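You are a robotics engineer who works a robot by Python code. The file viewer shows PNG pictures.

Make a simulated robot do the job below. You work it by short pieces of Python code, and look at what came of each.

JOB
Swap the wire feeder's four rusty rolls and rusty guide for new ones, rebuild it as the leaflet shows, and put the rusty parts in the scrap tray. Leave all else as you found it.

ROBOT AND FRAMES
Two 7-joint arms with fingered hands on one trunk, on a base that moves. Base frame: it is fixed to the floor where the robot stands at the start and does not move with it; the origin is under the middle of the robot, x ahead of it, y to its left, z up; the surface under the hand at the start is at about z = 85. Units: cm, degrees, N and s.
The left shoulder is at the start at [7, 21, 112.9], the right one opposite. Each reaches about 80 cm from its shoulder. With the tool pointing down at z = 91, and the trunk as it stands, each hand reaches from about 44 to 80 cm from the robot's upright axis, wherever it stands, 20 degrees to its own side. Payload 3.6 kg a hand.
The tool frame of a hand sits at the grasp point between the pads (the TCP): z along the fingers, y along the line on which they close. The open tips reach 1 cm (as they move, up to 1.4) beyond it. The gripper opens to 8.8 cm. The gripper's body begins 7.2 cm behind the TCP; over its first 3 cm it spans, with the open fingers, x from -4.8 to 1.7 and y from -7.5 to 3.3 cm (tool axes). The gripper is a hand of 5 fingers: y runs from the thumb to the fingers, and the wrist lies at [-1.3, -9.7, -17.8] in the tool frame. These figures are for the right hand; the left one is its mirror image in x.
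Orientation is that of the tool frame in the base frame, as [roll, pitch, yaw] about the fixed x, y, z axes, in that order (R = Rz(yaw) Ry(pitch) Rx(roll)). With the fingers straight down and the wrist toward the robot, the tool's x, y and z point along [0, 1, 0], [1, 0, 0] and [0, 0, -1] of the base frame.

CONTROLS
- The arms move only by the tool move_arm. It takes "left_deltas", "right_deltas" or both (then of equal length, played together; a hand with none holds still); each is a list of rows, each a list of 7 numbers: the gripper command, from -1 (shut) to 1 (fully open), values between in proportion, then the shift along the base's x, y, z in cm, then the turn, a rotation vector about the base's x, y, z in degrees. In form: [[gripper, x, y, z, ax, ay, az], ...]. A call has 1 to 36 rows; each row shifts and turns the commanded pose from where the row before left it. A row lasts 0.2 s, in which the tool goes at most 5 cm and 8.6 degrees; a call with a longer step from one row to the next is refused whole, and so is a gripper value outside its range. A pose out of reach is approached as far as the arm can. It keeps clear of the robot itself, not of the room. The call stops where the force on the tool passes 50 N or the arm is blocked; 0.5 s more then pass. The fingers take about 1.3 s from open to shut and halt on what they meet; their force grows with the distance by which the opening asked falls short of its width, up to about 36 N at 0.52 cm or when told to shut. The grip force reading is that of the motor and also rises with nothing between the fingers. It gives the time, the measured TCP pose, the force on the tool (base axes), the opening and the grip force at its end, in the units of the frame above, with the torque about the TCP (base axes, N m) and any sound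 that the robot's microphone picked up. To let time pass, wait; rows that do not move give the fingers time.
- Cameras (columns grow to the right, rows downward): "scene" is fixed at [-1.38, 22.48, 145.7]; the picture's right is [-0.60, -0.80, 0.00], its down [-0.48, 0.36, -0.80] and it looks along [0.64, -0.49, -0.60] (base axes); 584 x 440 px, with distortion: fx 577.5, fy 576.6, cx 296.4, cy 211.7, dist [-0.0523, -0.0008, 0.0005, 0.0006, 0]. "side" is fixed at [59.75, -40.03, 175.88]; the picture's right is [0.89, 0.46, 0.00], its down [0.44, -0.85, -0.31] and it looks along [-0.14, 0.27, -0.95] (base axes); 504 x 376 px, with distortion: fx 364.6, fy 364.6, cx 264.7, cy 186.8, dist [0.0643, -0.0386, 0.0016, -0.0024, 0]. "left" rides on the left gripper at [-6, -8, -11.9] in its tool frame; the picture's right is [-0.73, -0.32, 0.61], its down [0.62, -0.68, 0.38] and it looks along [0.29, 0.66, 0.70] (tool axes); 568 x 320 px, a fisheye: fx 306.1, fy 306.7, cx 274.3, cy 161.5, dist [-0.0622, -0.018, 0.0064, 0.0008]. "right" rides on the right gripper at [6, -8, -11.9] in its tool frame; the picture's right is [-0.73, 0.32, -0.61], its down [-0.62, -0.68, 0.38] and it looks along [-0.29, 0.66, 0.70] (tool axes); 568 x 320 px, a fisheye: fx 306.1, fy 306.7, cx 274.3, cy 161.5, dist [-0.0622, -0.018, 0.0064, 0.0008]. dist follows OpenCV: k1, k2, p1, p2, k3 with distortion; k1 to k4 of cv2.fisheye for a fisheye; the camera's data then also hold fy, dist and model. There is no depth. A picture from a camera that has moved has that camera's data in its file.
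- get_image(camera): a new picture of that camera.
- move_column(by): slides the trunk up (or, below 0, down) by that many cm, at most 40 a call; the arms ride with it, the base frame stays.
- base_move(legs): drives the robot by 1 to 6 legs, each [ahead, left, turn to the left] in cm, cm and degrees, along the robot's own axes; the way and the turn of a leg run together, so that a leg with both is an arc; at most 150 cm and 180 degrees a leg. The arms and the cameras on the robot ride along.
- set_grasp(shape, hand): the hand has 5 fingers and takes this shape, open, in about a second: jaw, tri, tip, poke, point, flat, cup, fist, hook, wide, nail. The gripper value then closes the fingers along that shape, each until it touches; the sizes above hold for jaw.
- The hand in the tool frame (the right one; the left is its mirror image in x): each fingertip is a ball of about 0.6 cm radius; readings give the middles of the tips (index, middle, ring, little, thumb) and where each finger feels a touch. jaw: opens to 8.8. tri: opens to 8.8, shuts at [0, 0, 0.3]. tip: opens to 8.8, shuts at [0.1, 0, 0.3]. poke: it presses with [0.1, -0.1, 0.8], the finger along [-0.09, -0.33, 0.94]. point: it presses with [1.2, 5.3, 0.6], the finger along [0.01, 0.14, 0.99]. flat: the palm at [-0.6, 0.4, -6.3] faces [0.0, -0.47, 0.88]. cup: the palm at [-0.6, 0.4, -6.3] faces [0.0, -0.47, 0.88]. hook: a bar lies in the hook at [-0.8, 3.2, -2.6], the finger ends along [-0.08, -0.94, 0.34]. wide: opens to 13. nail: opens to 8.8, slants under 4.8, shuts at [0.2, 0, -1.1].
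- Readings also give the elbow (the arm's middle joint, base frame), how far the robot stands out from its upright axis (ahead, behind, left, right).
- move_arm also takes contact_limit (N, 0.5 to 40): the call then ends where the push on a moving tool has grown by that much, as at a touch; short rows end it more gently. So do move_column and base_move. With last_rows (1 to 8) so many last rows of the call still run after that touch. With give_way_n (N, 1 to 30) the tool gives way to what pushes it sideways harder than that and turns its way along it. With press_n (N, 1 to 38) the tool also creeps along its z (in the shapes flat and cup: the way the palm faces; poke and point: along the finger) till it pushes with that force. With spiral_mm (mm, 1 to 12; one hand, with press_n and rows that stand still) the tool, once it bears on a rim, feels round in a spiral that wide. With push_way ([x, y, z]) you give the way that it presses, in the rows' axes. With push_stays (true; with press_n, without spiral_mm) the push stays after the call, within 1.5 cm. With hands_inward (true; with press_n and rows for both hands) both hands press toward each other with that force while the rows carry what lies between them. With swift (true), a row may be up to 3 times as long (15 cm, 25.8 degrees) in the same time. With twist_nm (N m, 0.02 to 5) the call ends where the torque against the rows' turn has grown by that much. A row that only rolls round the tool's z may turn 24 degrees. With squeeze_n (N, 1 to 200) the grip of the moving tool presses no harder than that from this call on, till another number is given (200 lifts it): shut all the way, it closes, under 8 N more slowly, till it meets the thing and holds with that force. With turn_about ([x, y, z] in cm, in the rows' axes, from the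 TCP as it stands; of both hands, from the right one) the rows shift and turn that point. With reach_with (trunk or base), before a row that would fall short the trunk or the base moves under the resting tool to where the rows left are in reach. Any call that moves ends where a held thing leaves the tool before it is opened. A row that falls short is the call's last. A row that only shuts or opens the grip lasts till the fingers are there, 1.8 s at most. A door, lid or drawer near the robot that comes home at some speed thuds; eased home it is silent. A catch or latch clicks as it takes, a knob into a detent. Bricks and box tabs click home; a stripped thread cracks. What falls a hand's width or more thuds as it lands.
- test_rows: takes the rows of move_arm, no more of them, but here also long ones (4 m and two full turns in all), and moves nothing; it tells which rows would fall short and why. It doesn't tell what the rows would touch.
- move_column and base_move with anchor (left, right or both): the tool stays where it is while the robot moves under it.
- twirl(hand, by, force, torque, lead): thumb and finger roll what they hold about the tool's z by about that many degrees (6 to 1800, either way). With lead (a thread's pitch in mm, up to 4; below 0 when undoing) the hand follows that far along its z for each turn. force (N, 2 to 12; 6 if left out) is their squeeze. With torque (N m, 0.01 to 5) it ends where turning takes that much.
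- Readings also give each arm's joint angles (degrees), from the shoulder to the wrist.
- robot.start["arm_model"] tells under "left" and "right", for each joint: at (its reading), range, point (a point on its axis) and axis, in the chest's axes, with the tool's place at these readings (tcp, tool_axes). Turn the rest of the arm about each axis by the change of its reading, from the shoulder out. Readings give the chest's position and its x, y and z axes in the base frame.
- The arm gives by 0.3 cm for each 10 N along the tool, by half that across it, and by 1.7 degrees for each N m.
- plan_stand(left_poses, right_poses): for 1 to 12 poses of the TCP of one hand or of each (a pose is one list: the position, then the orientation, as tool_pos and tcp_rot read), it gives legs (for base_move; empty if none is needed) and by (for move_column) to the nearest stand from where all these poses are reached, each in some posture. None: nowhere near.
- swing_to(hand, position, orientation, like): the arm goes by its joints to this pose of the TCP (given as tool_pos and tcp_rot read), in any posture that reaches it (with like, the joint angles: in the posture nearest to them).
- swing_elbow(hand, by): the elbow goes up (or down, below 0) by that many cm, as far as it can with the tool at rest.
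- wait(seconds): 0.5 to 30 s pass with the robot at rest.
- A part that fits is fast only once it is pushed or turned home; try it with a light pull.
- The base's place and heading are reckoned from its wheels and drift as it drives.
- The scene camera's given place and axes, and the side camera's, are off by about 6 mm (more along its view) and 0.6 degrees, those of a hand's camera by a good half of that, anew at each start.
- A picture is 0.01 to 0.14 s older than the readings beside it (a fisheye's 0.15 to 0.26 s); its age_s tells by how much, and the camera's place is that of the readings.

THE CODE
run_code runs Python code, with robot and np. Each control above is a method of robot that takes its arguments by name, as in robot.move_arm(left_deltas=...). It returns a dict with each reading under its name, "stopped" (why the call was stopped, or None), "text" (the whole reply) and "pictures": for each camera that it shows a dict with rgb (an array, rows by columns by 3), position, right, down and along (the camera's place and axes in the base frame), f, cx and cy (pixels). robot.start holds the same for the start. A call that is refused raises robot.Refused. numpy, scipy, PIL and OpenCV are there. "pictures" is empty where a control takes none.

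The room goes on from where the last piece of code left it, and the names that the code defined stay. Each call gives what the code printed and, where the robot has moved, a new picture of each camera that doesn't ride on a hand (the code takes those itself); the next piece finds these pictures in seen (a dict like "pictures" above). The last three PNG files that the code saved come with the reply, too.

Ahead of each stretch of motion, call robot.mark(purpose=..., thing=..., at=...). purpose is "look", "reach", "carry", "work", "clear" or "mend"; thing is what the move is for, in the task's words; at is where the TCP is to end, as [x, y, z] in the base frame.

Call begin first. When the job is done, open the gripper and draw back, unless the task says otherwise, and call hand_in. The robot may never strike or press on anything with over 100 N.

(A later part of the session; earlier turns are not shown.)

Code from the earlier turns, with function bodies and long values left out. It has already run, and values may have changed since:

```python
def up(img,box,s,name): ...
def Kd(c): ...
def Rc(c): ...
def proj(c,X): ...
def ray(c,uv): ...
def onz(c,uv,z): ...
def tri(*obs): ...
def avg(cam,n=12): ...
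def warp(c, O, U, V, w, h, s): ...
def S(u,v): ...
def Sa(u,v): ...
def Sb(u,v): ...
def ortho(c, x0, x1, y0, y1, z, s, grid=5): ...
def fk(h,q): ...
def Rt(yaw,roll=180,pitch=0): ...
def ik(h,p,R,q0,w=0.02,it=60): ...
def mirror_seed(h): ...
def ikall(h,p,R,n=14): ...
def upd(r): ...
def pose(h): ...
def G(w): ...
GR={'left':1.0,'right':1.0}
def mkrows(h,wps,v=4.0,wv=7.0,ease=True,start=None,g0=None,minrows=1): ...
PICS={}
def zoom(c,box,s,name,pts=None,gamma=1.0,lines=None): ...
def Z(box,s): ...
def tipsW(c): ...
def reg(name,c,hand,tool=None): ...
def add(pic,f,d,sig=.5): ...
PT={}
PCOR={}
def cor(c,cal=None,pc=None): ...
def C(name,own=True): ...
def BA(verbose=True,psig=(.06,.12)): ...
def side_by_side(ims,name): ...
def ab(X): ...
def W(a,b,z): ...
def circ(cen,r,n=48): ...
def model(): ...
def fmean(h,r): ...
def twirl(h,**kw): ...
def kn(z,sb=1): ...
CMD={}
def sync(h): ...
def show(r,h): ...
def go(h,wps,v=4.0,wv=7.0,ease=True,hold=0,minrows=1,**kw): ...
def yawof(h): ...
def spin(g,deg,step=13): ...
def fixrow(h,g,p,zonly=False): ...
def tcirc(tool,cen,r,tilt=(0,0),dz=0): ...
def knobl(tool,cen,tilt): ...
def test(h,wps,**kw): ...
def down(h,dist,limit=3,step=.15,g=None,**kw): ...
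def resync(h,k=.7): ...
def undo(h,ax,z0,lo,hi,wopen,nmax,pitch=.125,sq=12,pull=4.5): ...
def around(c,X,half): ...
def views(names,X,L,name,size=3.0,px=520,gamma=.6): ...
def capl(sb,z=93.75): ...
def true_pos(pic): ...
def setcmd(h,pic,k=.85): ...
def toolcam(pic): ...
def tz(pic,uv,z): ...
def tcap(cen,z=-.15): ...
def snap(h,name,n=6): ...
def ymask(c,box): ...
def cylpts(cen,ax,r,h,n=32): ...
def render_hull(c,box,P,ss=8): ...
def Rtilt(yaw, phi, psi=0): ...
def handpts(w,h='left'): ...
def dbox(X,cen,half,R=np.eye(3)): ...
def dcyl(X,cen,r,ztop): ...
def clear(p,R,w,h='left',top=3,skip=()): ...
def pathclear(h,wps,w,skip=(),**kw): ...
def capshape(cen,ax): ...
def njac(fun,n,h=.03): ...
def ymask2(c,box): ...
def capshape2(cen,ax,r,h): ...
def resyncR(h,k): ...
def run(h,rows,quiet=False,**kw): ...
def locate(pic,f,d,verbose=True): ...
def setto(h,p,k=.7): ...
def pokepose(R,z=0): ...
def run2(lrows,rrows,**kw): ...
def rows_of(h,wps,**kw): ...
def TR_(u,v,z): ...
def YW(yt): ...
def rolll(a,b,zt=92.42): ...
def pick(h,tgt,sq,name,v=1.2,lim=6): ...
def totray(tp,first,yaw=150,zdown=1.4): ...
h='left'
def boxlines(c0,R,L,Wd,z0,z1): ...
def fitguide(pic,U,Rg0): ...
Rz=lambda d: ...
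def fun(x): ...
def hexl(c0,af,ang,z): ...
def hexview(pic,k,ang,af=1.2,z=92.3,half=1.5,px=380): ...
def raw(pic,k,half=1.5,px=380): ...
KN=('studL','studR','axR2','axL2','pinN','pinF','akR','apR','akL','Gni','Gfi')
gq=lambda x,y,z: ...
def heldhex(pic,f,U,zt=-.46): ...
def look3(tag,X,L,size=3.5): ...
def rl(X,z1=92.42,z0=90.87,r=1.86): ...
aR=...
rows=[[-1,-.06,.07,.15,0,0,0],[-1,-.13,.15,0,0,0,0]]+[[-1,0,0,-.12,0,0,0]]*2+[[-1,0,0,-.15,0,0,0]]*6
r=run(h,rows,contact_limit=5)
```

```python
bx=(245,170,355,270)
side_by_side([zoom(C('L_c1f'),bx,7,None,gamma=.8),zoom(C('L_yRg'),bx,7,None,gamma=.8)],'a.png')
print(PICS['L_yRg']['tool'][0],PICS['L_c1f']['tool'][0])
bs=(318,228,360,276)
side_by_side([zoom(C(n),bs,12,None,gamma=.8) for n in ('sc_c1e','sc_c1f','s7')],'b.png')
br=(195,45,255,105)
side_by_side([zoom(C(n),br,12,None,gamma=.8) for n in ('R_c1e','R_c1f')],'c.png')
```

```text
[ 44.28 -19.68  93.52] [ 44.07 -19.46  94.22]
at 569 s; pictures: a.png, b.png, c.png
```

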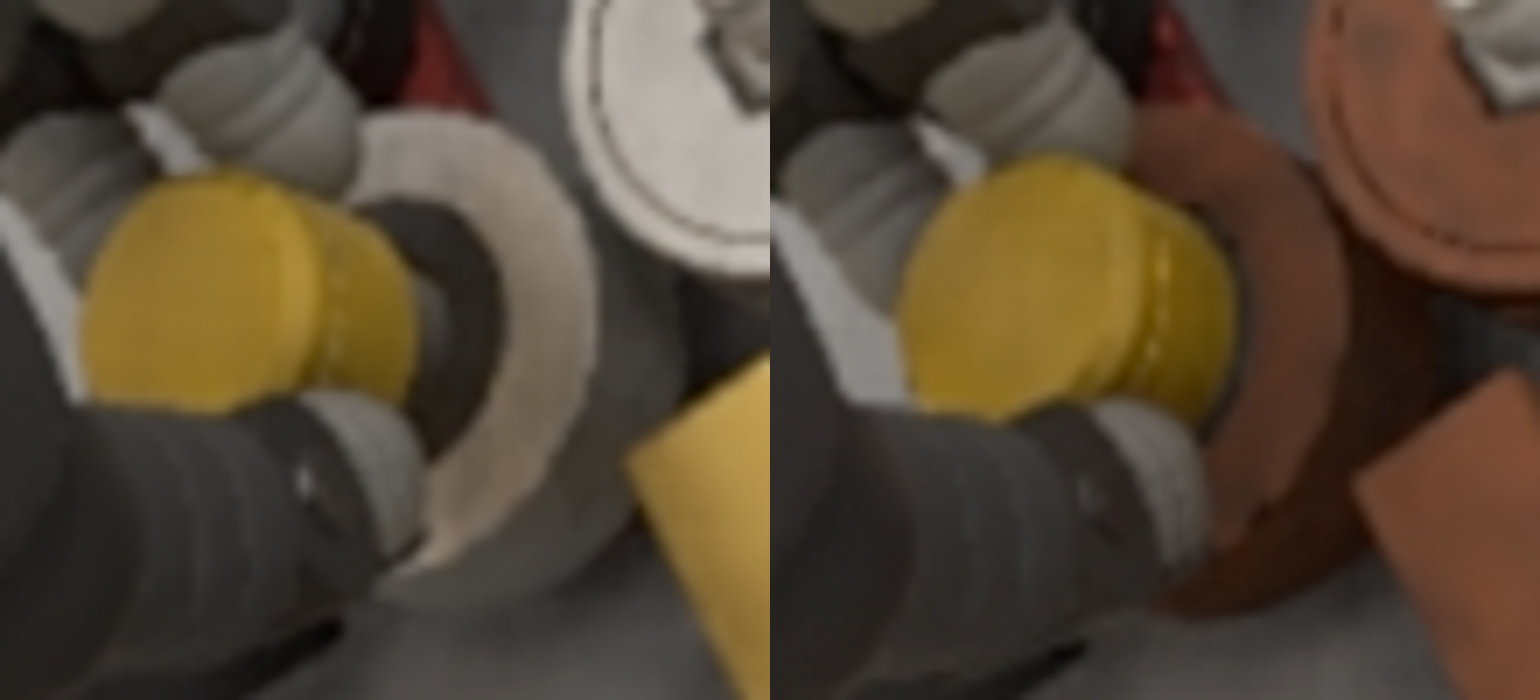

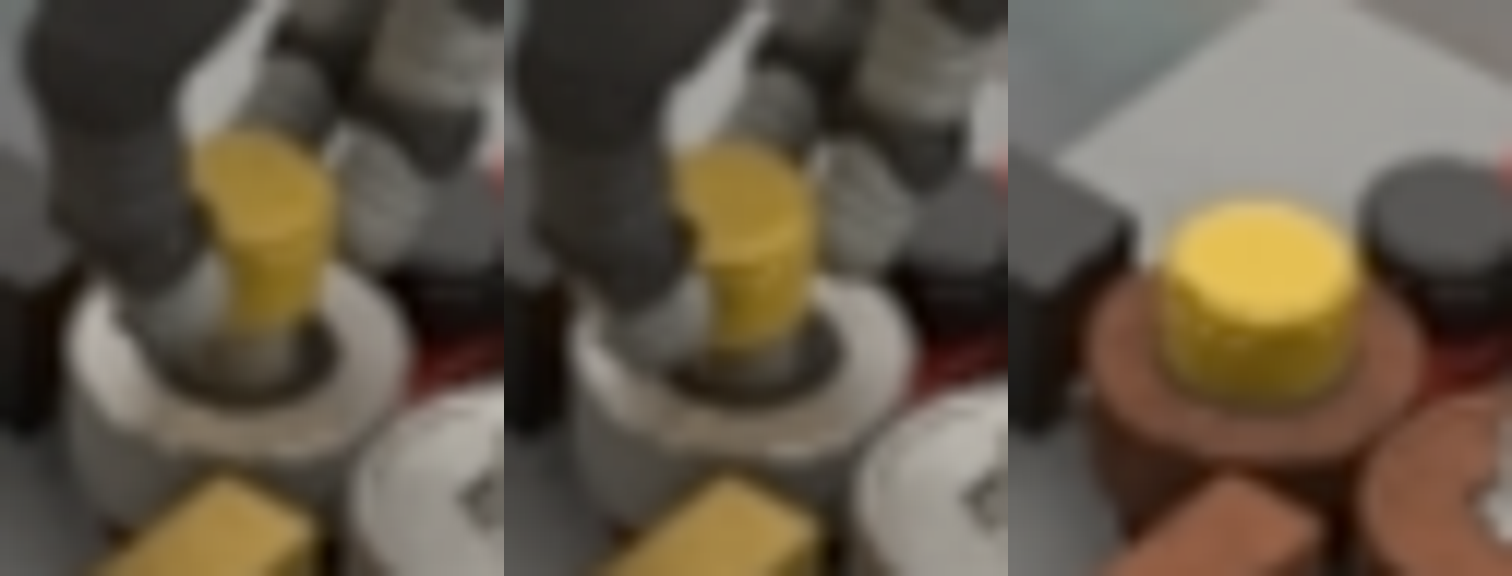

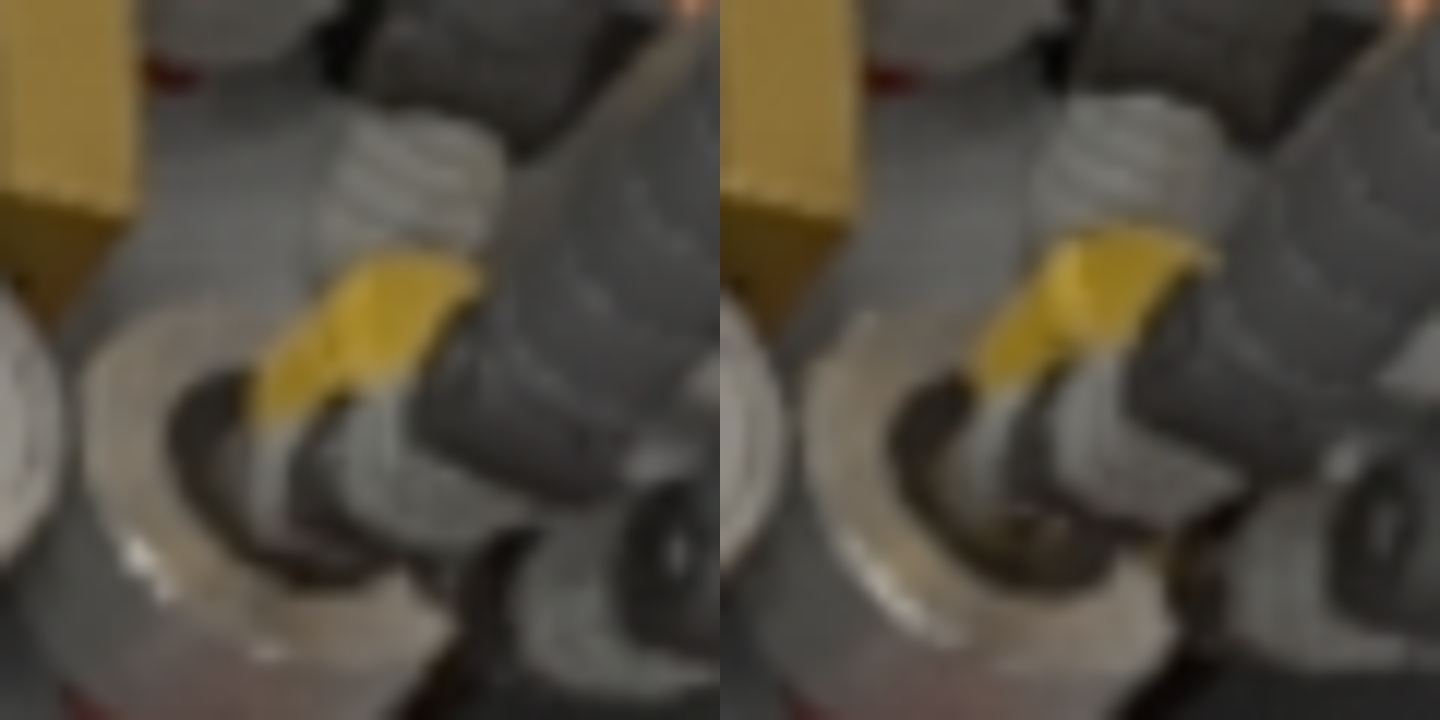

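```python
rows=[[-1,0,0,.2,0,0,0],[-1,-.1,-.14,.05,0,0,0],[-1,-.09,-.13,0,0,0,0],[-1,0,0,-.05,0,0,0]]+[[-1,0,0,-.12,0,0,0]]*3+[[-1,0,0,-.15,0,0,0]]*5
r=run(h,rows,contact_limit=6)
look3('c1g',np.r_[aR[:2],93.3],rl(aR,93.7,92.45,1.05),size=2.4); print(r.get('left_touch'))
side_by_side([zoom(C(n),bs,12,None,gamma=.8) for n in ('sc_c1f','sc_c1g','s7')],'c.png')
side_by_side([zoom(C('L_c1g'),bx,7,None,gamma=.8),zoom(C('L_yRg'),bx,7,None,gamma=.8)],'a.png')
```

```text
t 572.2 stop None pos [43.93, -19.7, 93.41] rot [180.0, 0.2, 11.8] F [1.2, 1.2, 4.2] T [0.08, 0.0, 0.01] w 1.75 ff 9.8 q [72, -8, -88, 52, 88, -48, -24]
  >> ['heard: snap']
[[-0.44, 0.83, 0.31], [0.61, 0.91, 0.13], None, None, [0.0, -1.18, 0.28]]
at 572 s; pictures: scene, side, b.png, c.png, a.png
```

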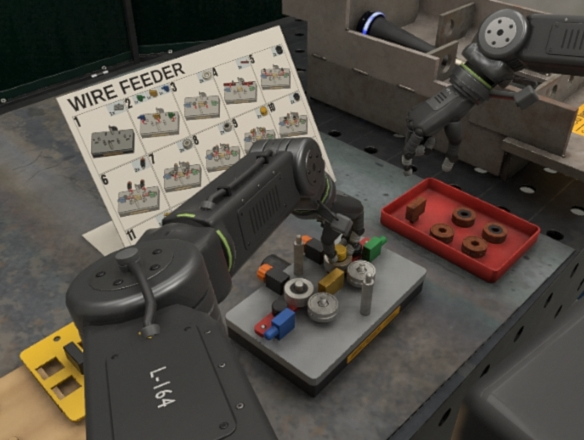

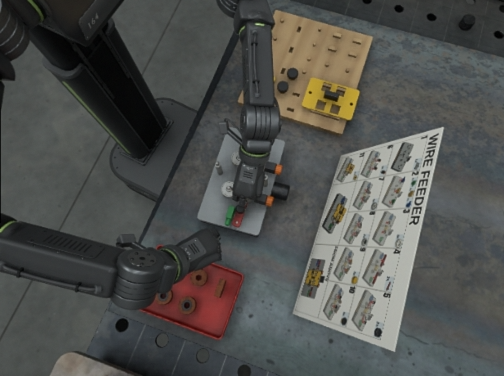

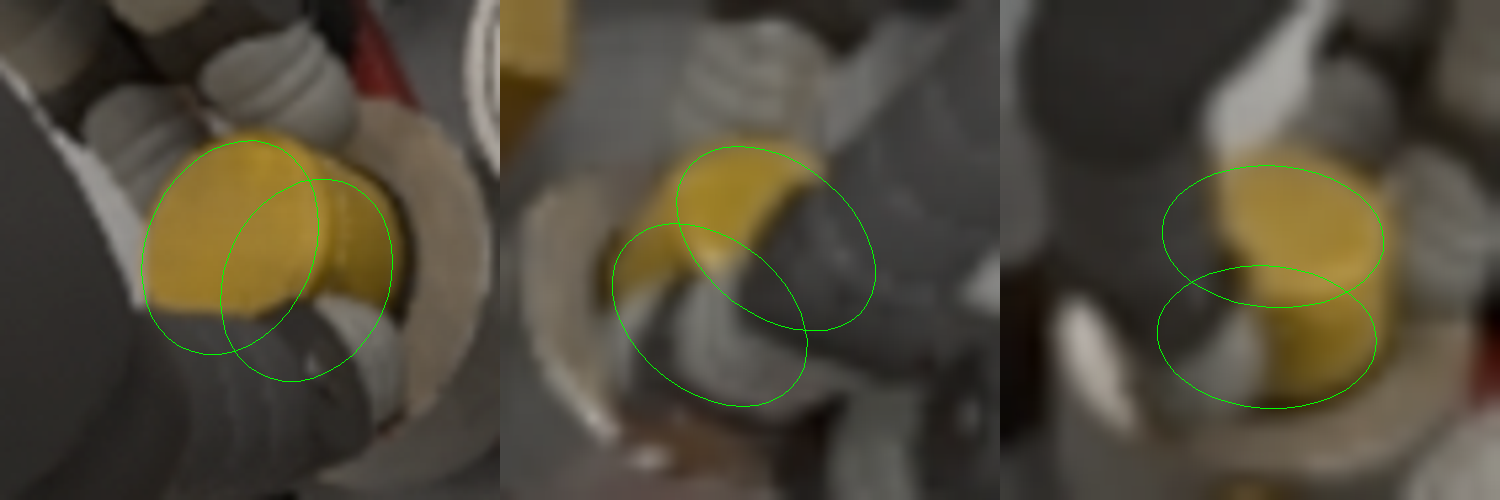

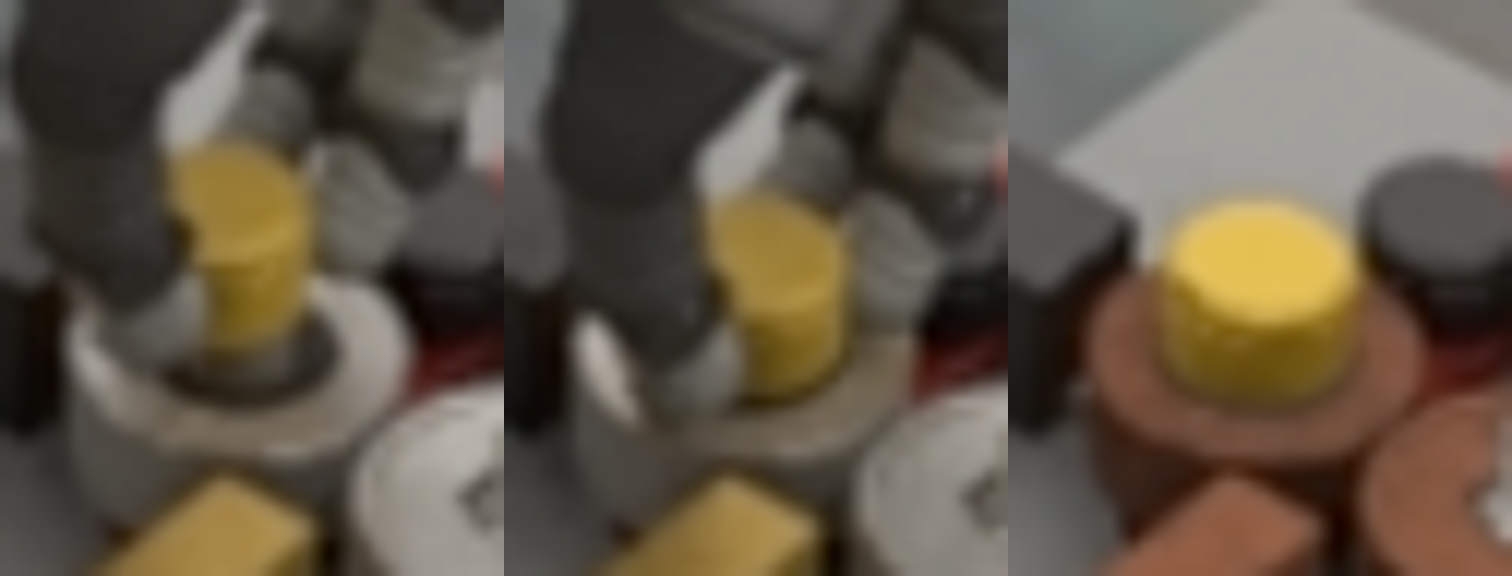

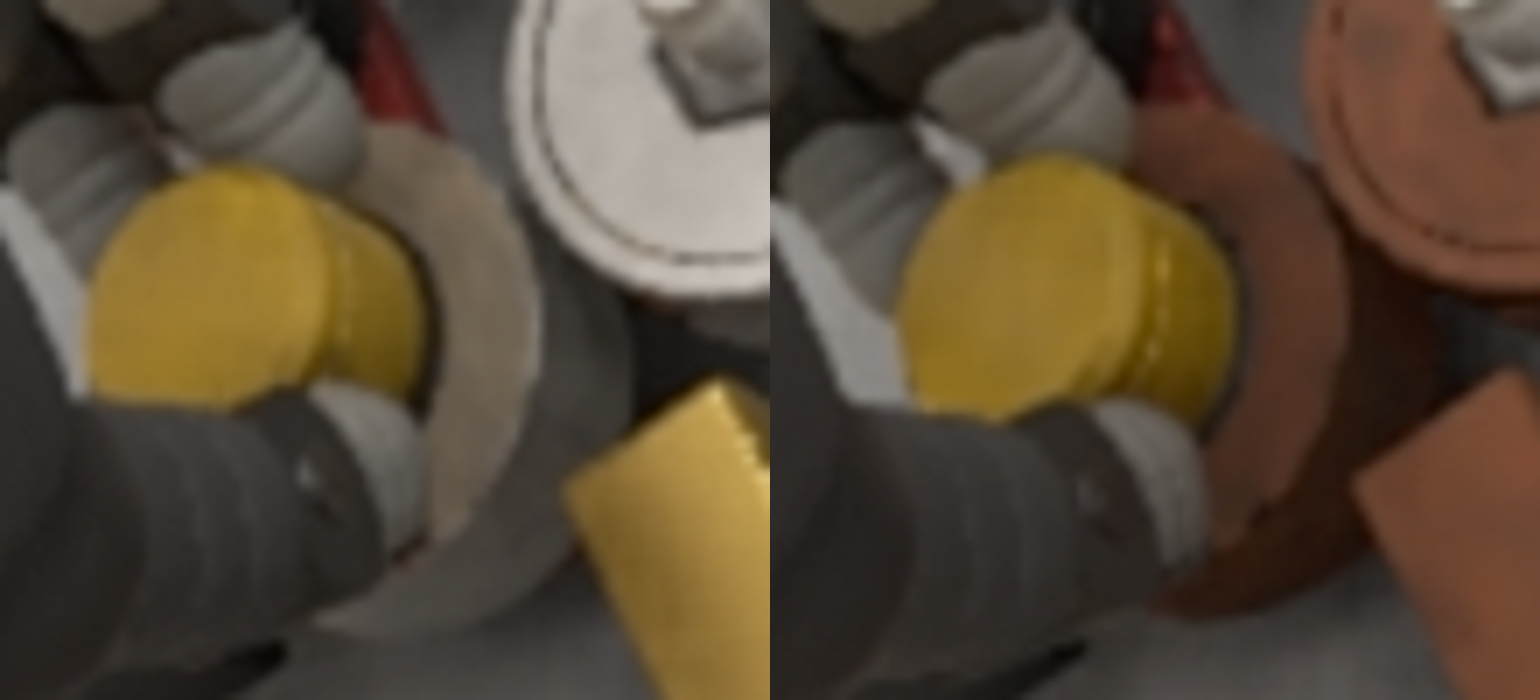

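```python
sync(h)
r=run(h,[[-1,0,0,0,0,0,0]]*5,press_n=9,push_way=[0,0,-1])
r=run(h,[[-1,0,0,0,0,0,0]]*8,press_n=2.5,push_way=[0,0,1])
look3('c1h',np.r_[aR[:2],93.3],rl(aR,93.7,92.45,1.05),size=2.4)
side_by_side([zoom(C(n),bs,12,None,gamma=.8) for n in ('sc_c1g','sc_c1h','s7')],'c.png')
```

```text
t 573.3 stop None pos [43.91, -19.69, 93.37] rot [180.0, 0.2, 11.8] F [0.82, 1.34, 7.45] T [0.08, 0.04, 0.0] w 1.72 ff 9.8 q [72, -8, -88, 52, 88, -48, -24]
t 575.1 stop None pos [44.05, -19.73, 93.88] rot [-179.9, 0.2, 11.8] F [0.32, 0.07, -0.83] T [0.0, 0.05, 0.0] w 1.69 ff 9.8 q [72, -8, -88, 52, 87, -48, -23]
  >> ['heard: pop']
at 575 s; pictures: scene, side, b.png, c.png
```

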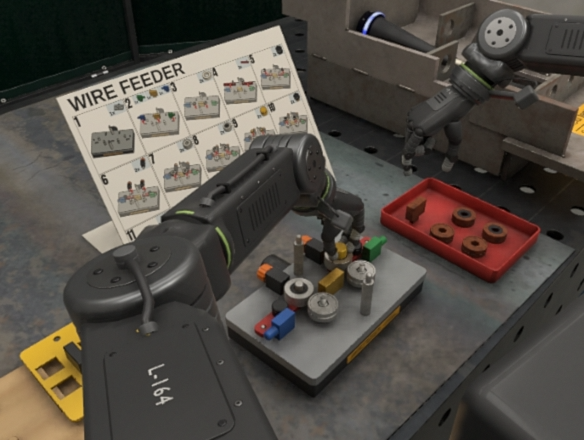

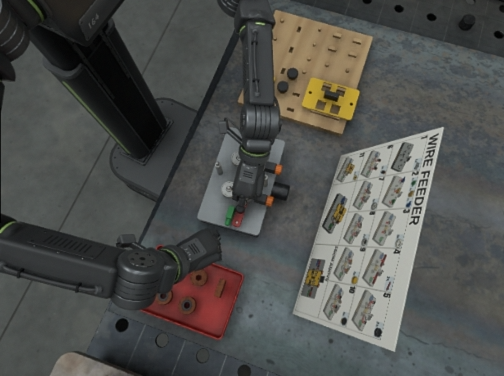

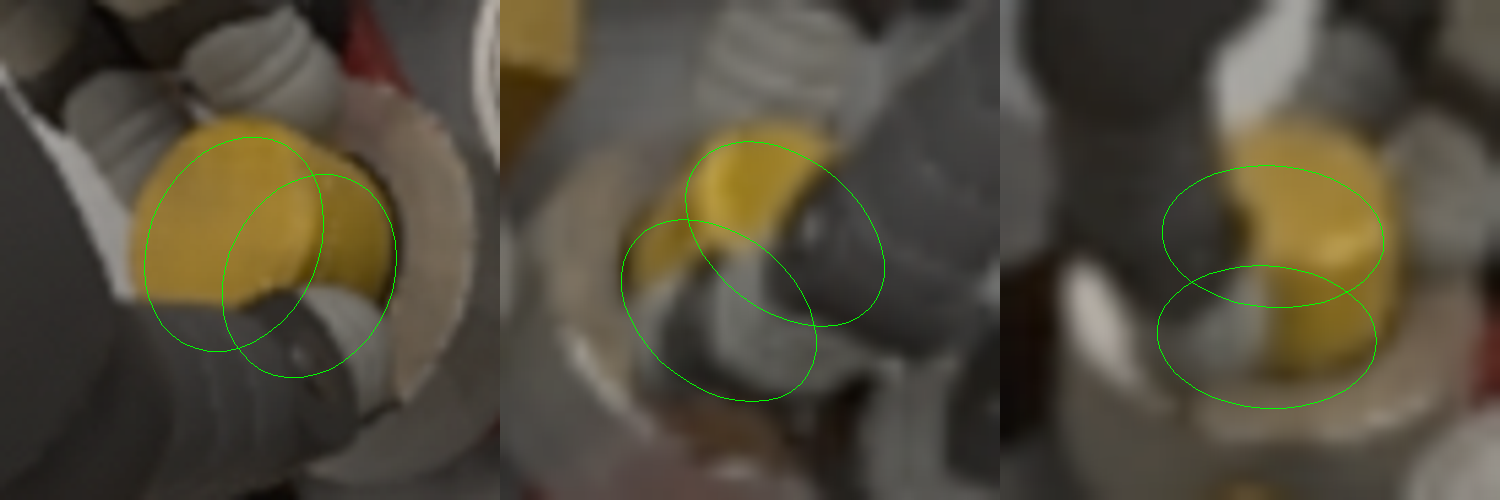

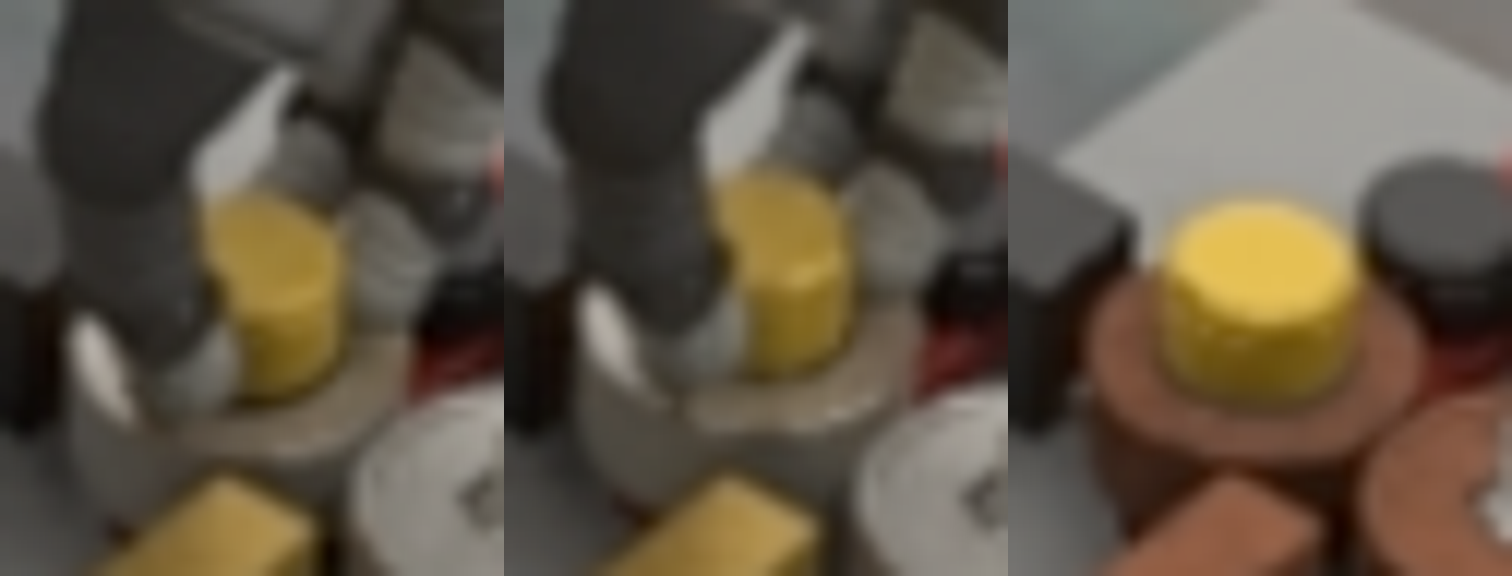

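```python
side_by_side([zoom(C(n),(318,215,395,280),7,None,gamma=.7) for n in ('sc_c1g','sc_c1h','sc_bare')],'a.png')
side_by_side([zoom(C(n),(180,60,270,170),6,None,gamma=.6) for n in ('R_c1g','R_c1h','R_c1')],'b.png')
side_by_side([zoom(C(n),(245,110,355,230),6,None,gamma=.6) for n in ('L_c1g','L_c1h')],'c.png')
```

```text
at 575 s; pictures: a.png, b.png, c.png
```

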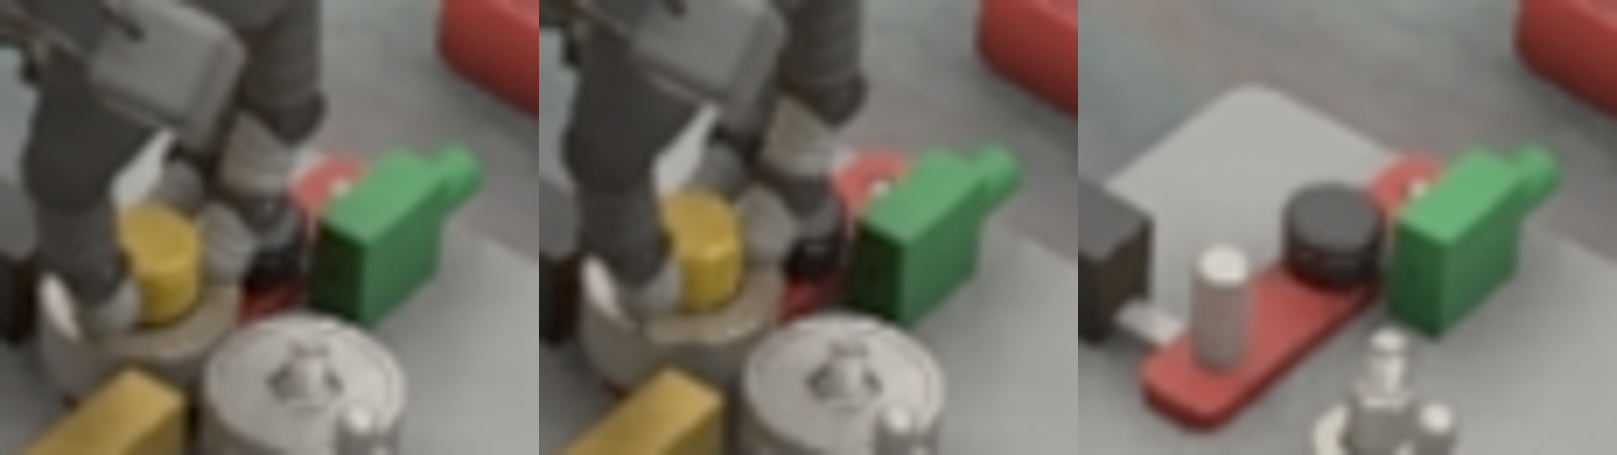

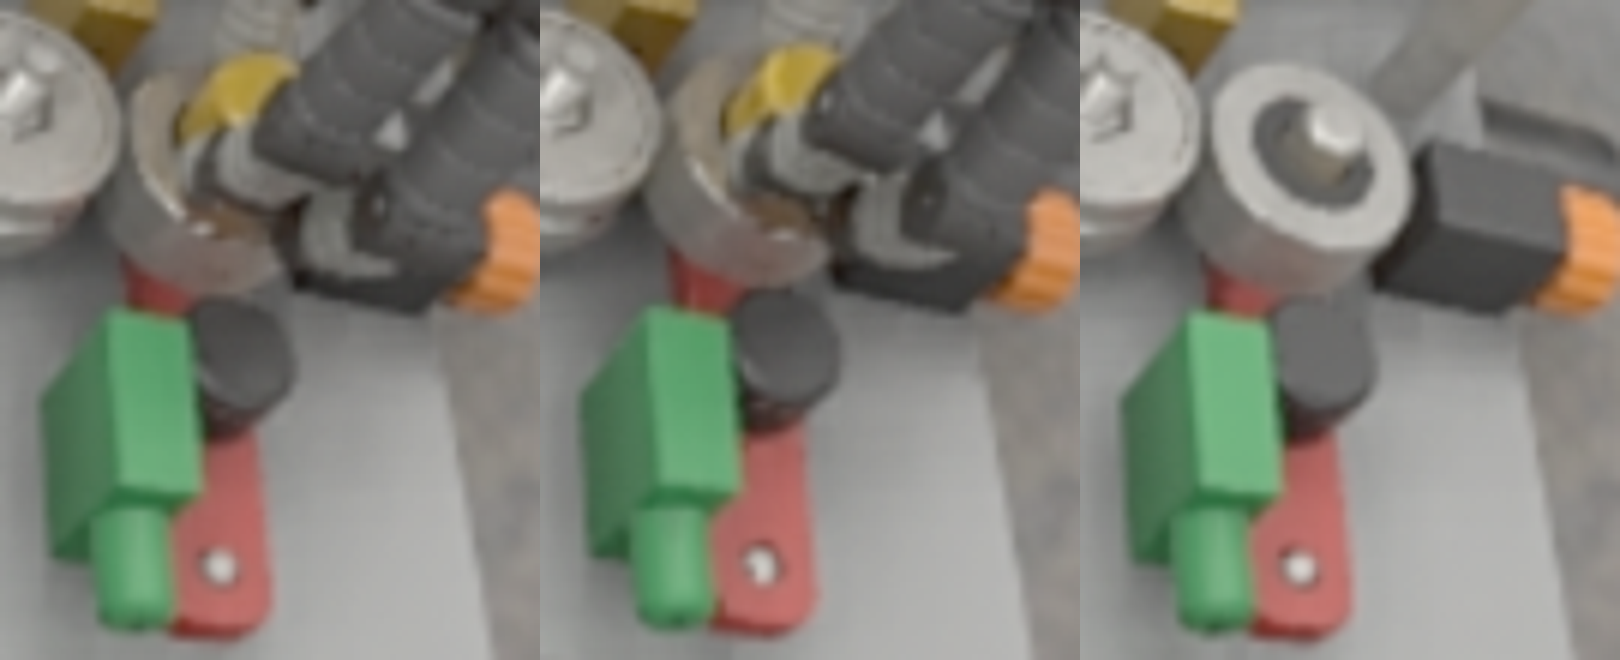

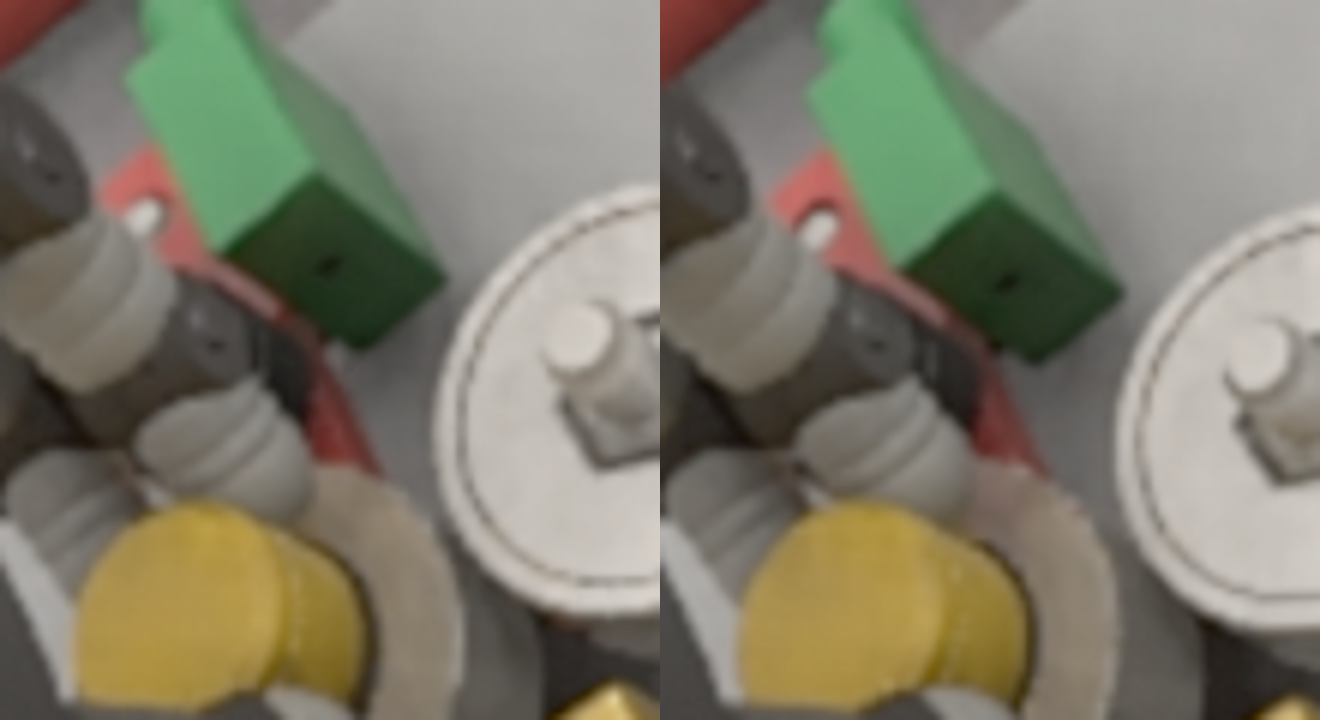

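```python
robot.mark(purpose='mend',thing='right pressure arm',at=[44.0,-19.7,93.4])
sync(h)
r=run(h,[[-1,-.03,0,-.12,0,0,0]]*2+[[-1,0,0,-.1,0,0,0]]*4,contact_limit=7)
look3('c1i',np.r_[aR[:2],93.3],rl(aR,93.7,92.45,1.05),size=2.4)
side_by_side([zoom(C(n),(180,60,270,170),6,None,gamma=.6) for n in ('R_c1g','R_c1i','R_c1')],'b.png')
side_by_side([zoom(C(n),(318,215,395,280),7,None,gamma=.7) for n in ('sc_c1g','sc_c1i','sc_bare')],'a.png')
```

```text
t 576.7 stop None pos [43.92, -19.72, 93.33] rot [180.0, 0.2, 11.8] F [0.7, 1.3, 4.0] T [-0.02, 0.02, -0.01] w 1.72 ff 10.5 q [72, -8, -88, 52, 87, -48, -24]
at 577 s; pictures: scene, side, b.png, a.png
```

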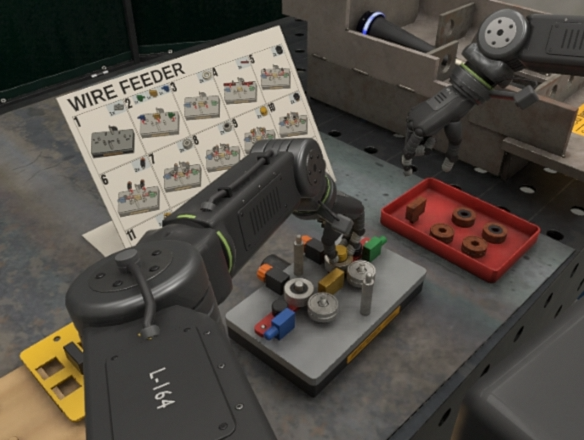

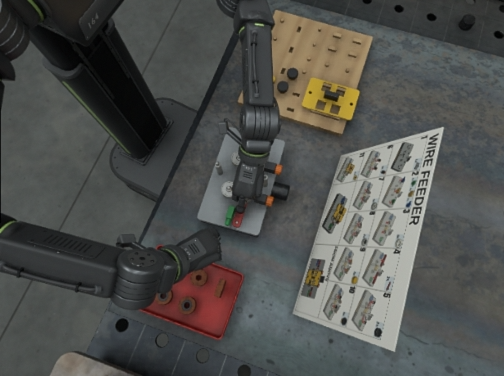

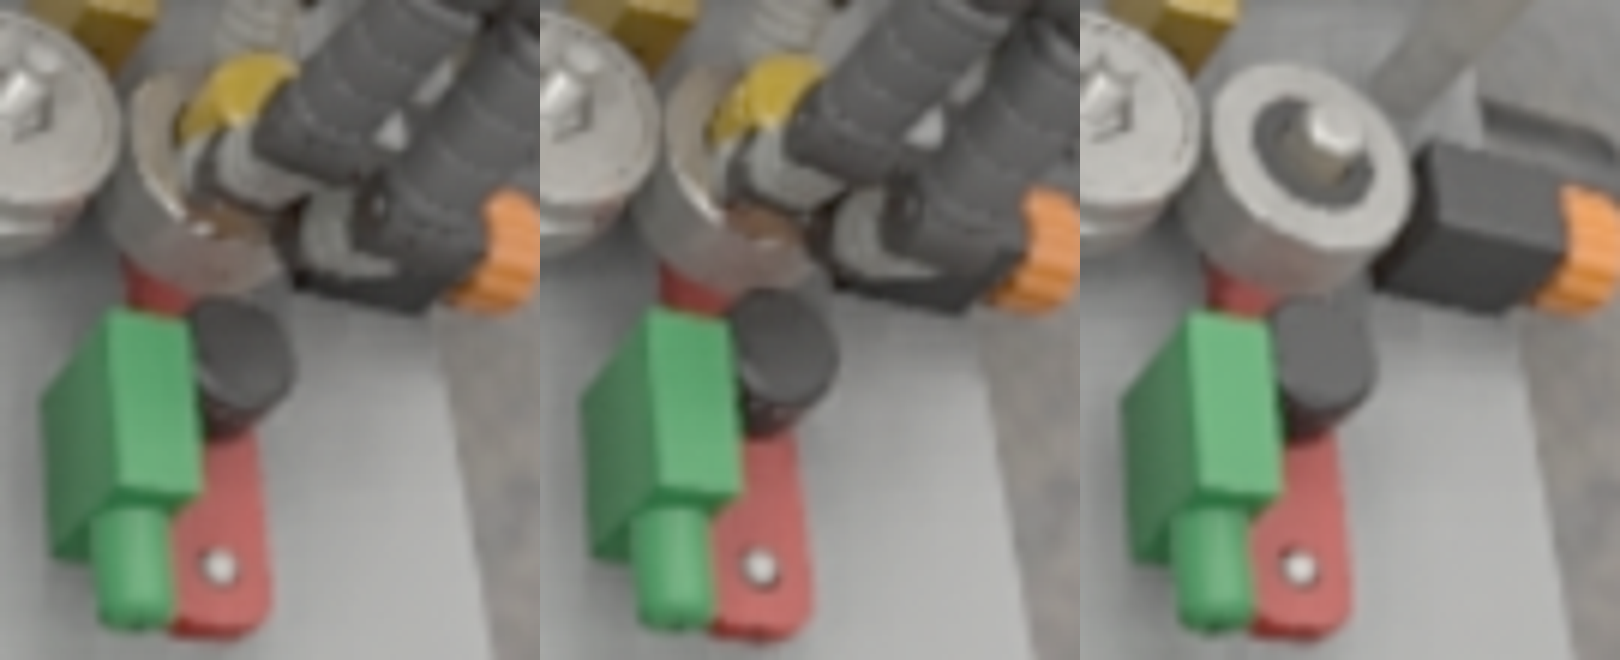

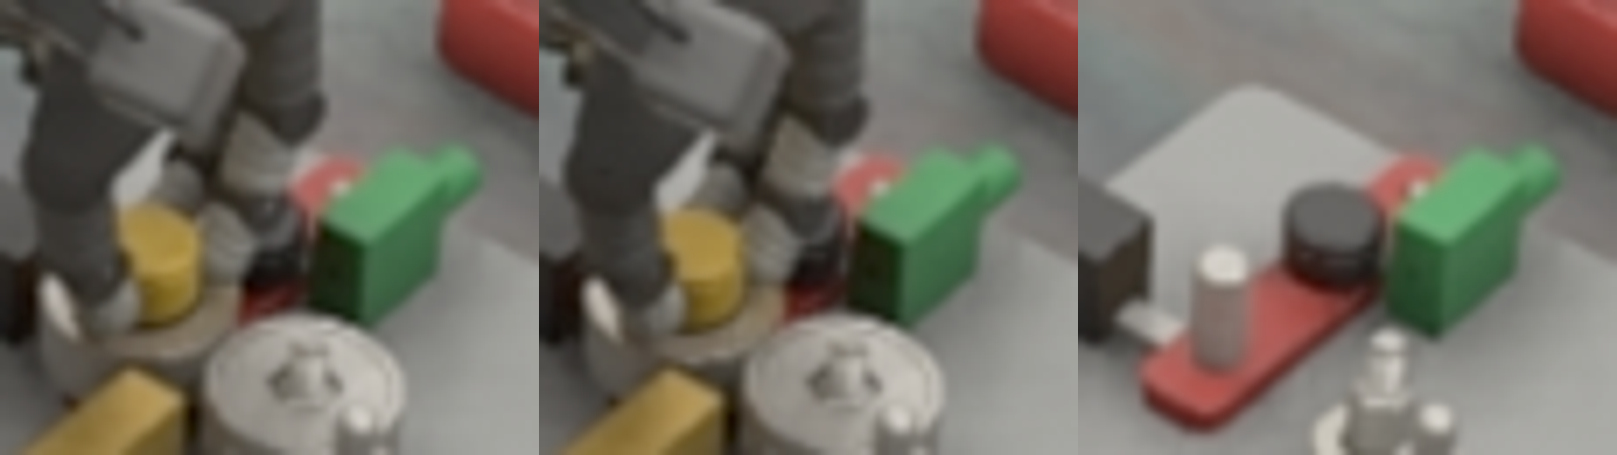

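```python
sync(h)
robot.mark(purpose='mend',thing='black arm cap',at=[44.3,-19.7,93.0])
run(h,[[G(2.8),0,0,0,0,0,0]],quiet=True)
r=go(h,[((44.1,-19.7,94.0),None,G(3.6)),((44.3,-19.7,94.0),None,G(6.2))],v=.25,hold=2); print(r['left_fingertips'])
p,R=pose(h); T=np.array(r['left_fingertips'])@R.T+p; print([np.round(ab(t),2) for t in T],np.round(ab(PT['akR']),2))
look3('k1',PT['akR'],rl(PT['akR'],92.17,90.9,1.08),size=3.2)
```

```text
t 580.8 stop None pos [44.32, -19.72, 93.93] rot [180.0, 0.2, 11.8] F [-0.01, -0.45, -0.01] T [-0.02, 0.01, 0.01] w 5.92 ff 0.1 q [72, -8, -87, 52, 87, -49, -24]
[[-0.74, 3.77, 0.3], [0.63, 3.78, 0.3], [2.15, -0.57, -4.72], [3.03, -0.63, -5.17], [0.01, -3.8, 0.18]]
[array([[ 1.52, -8.1 , 93.63]]), array([[ 2.89, -8.11, 93.63]]), array([[ 4.42, -3.75, 98.64]]), array([[ 5.3 , -3.69, 99.09]]), array([[ 2.25, -0.53, 93.75]])] [[ 2.09 -7.97 92.12]]
at 581 s; pictures: scene, side, b.png
```

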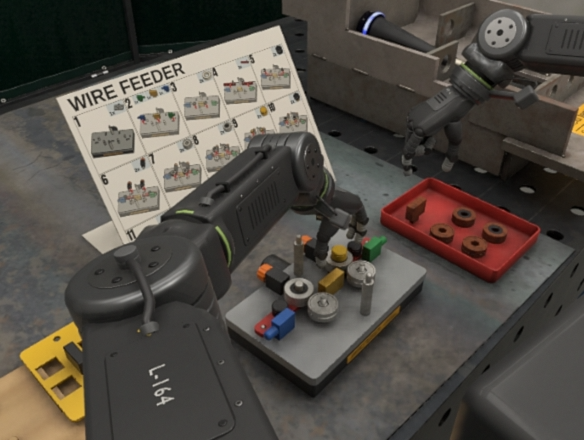

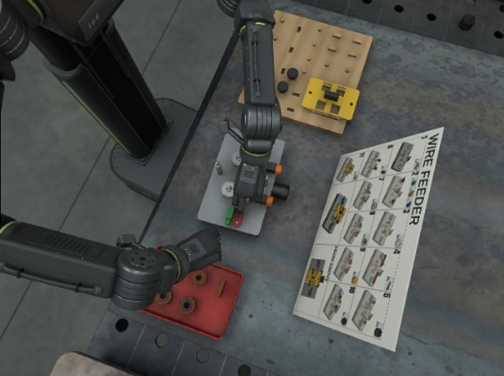

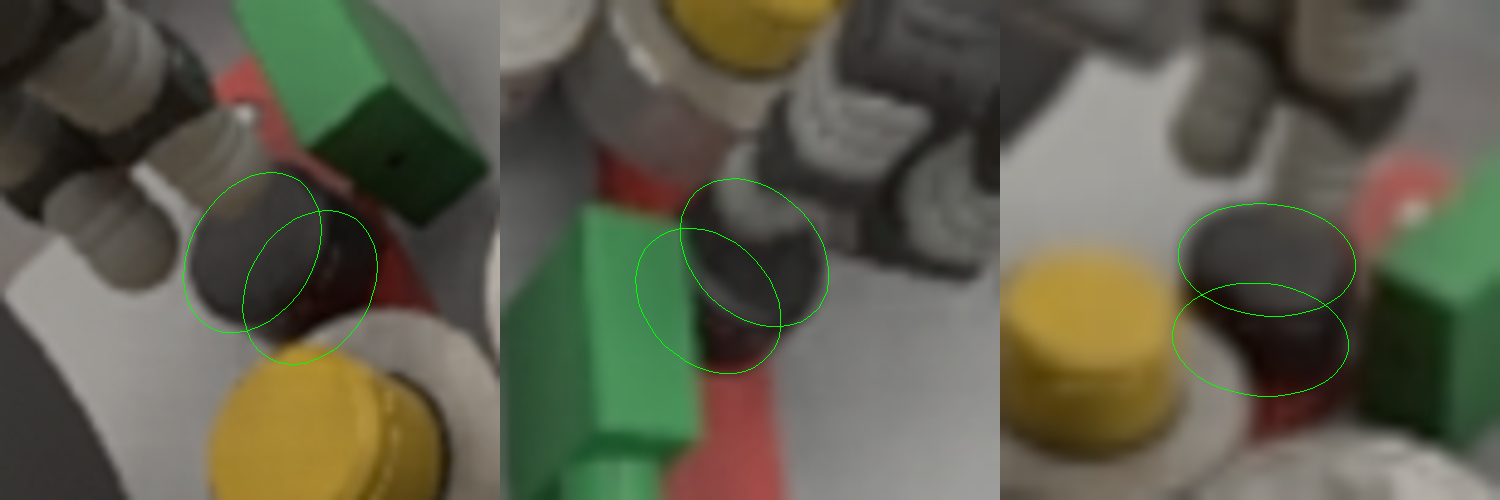

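```python
r=run(h,[[GR[h],0,.04,-.25,0,0,0]]*2+[[GR[h],0,0,-.12,0,0,0]]*8,contact_limit=9); print(r.get('left_touch'))
look3('k2',PT['akR'],rl(PT['akR'],92.17,90.9,1.08),size=3.2)
```

```text
t 583.3 stop stopped in row 10 (left hand): the force on the tool changed by as muc pos [44.42, -19.74, 93.23] rot [179.3, 0.0, 11.7] F [0.0, 1.2, 2.5] T [-0.06, -0.04, 0.0] w 6.15 ff 0.1 q [71, -8, -86, 51, 87, -48, -25]
  >> ['heard: snap']
[None, [0.61, 3.64, 1.01], None, None, None]
at 583 s; pictures: scene, side, b.png
```

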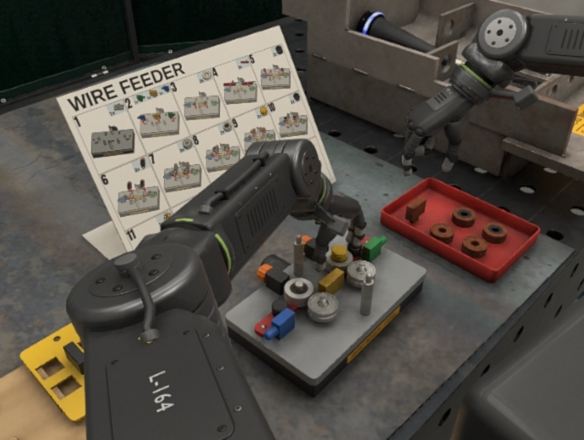

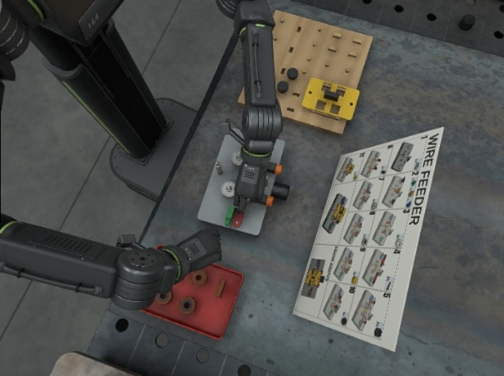

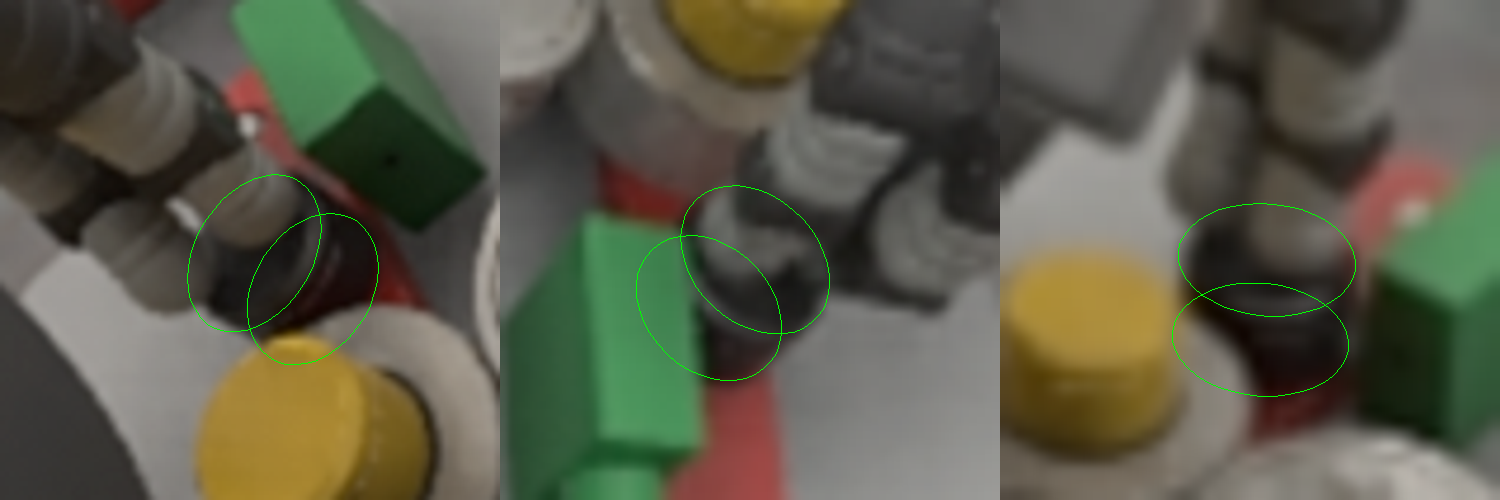

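```python
sync(h); p=CMD[h][0]
tg=np.r_[PT['cDp'][:2]+[-.05,.07],88.2]; robot.mark(purpose='reach',thing='yellow cap',at=tg.round(1).tolist())
wps=[((p[0],p[1],95.4),Rt(11.6),None,1.8),((42.5,-15.5,97.3),None,G(4.5),3),((36.5,6,96),None,G(3.2)),((*tg[:2],90.6),None,None,2.2)]
test(h,wps)
r=go(h,wps)
snap(h,'L_c2'); snap('right','R_c2'); snap('scene','sc_c2'); snap('side','sd_c2')
side_by_side([zoom(C(n),(318,225,395,285),7,None,gamma=.7) for n in ('sc_c2','s7','sc_bare')],'b.png')
c=C('L_c2'); zoom(c,(220,100,420,300),5,'a.png',gamma=.9,lines=rl(tg,88.4,87.15,1.07),pts=[PT['peg1'],PT['peg0'],np.r_[PT['roll1'][:2],87.55]])
```

```text
every row is in reach
t 587.1 stop None pos [34.04, 14.07, 90.55] rot [-179.4, -0.1, 11.3] F [0.2, 0.0, -0.4] T [-0.01, -0.03, -0.03] w 3.18 ff 0.0 q [63, 57, -88, 110, 89, -44, -34]
at 587 s; pictures: scene, side, b.png, a.png
```

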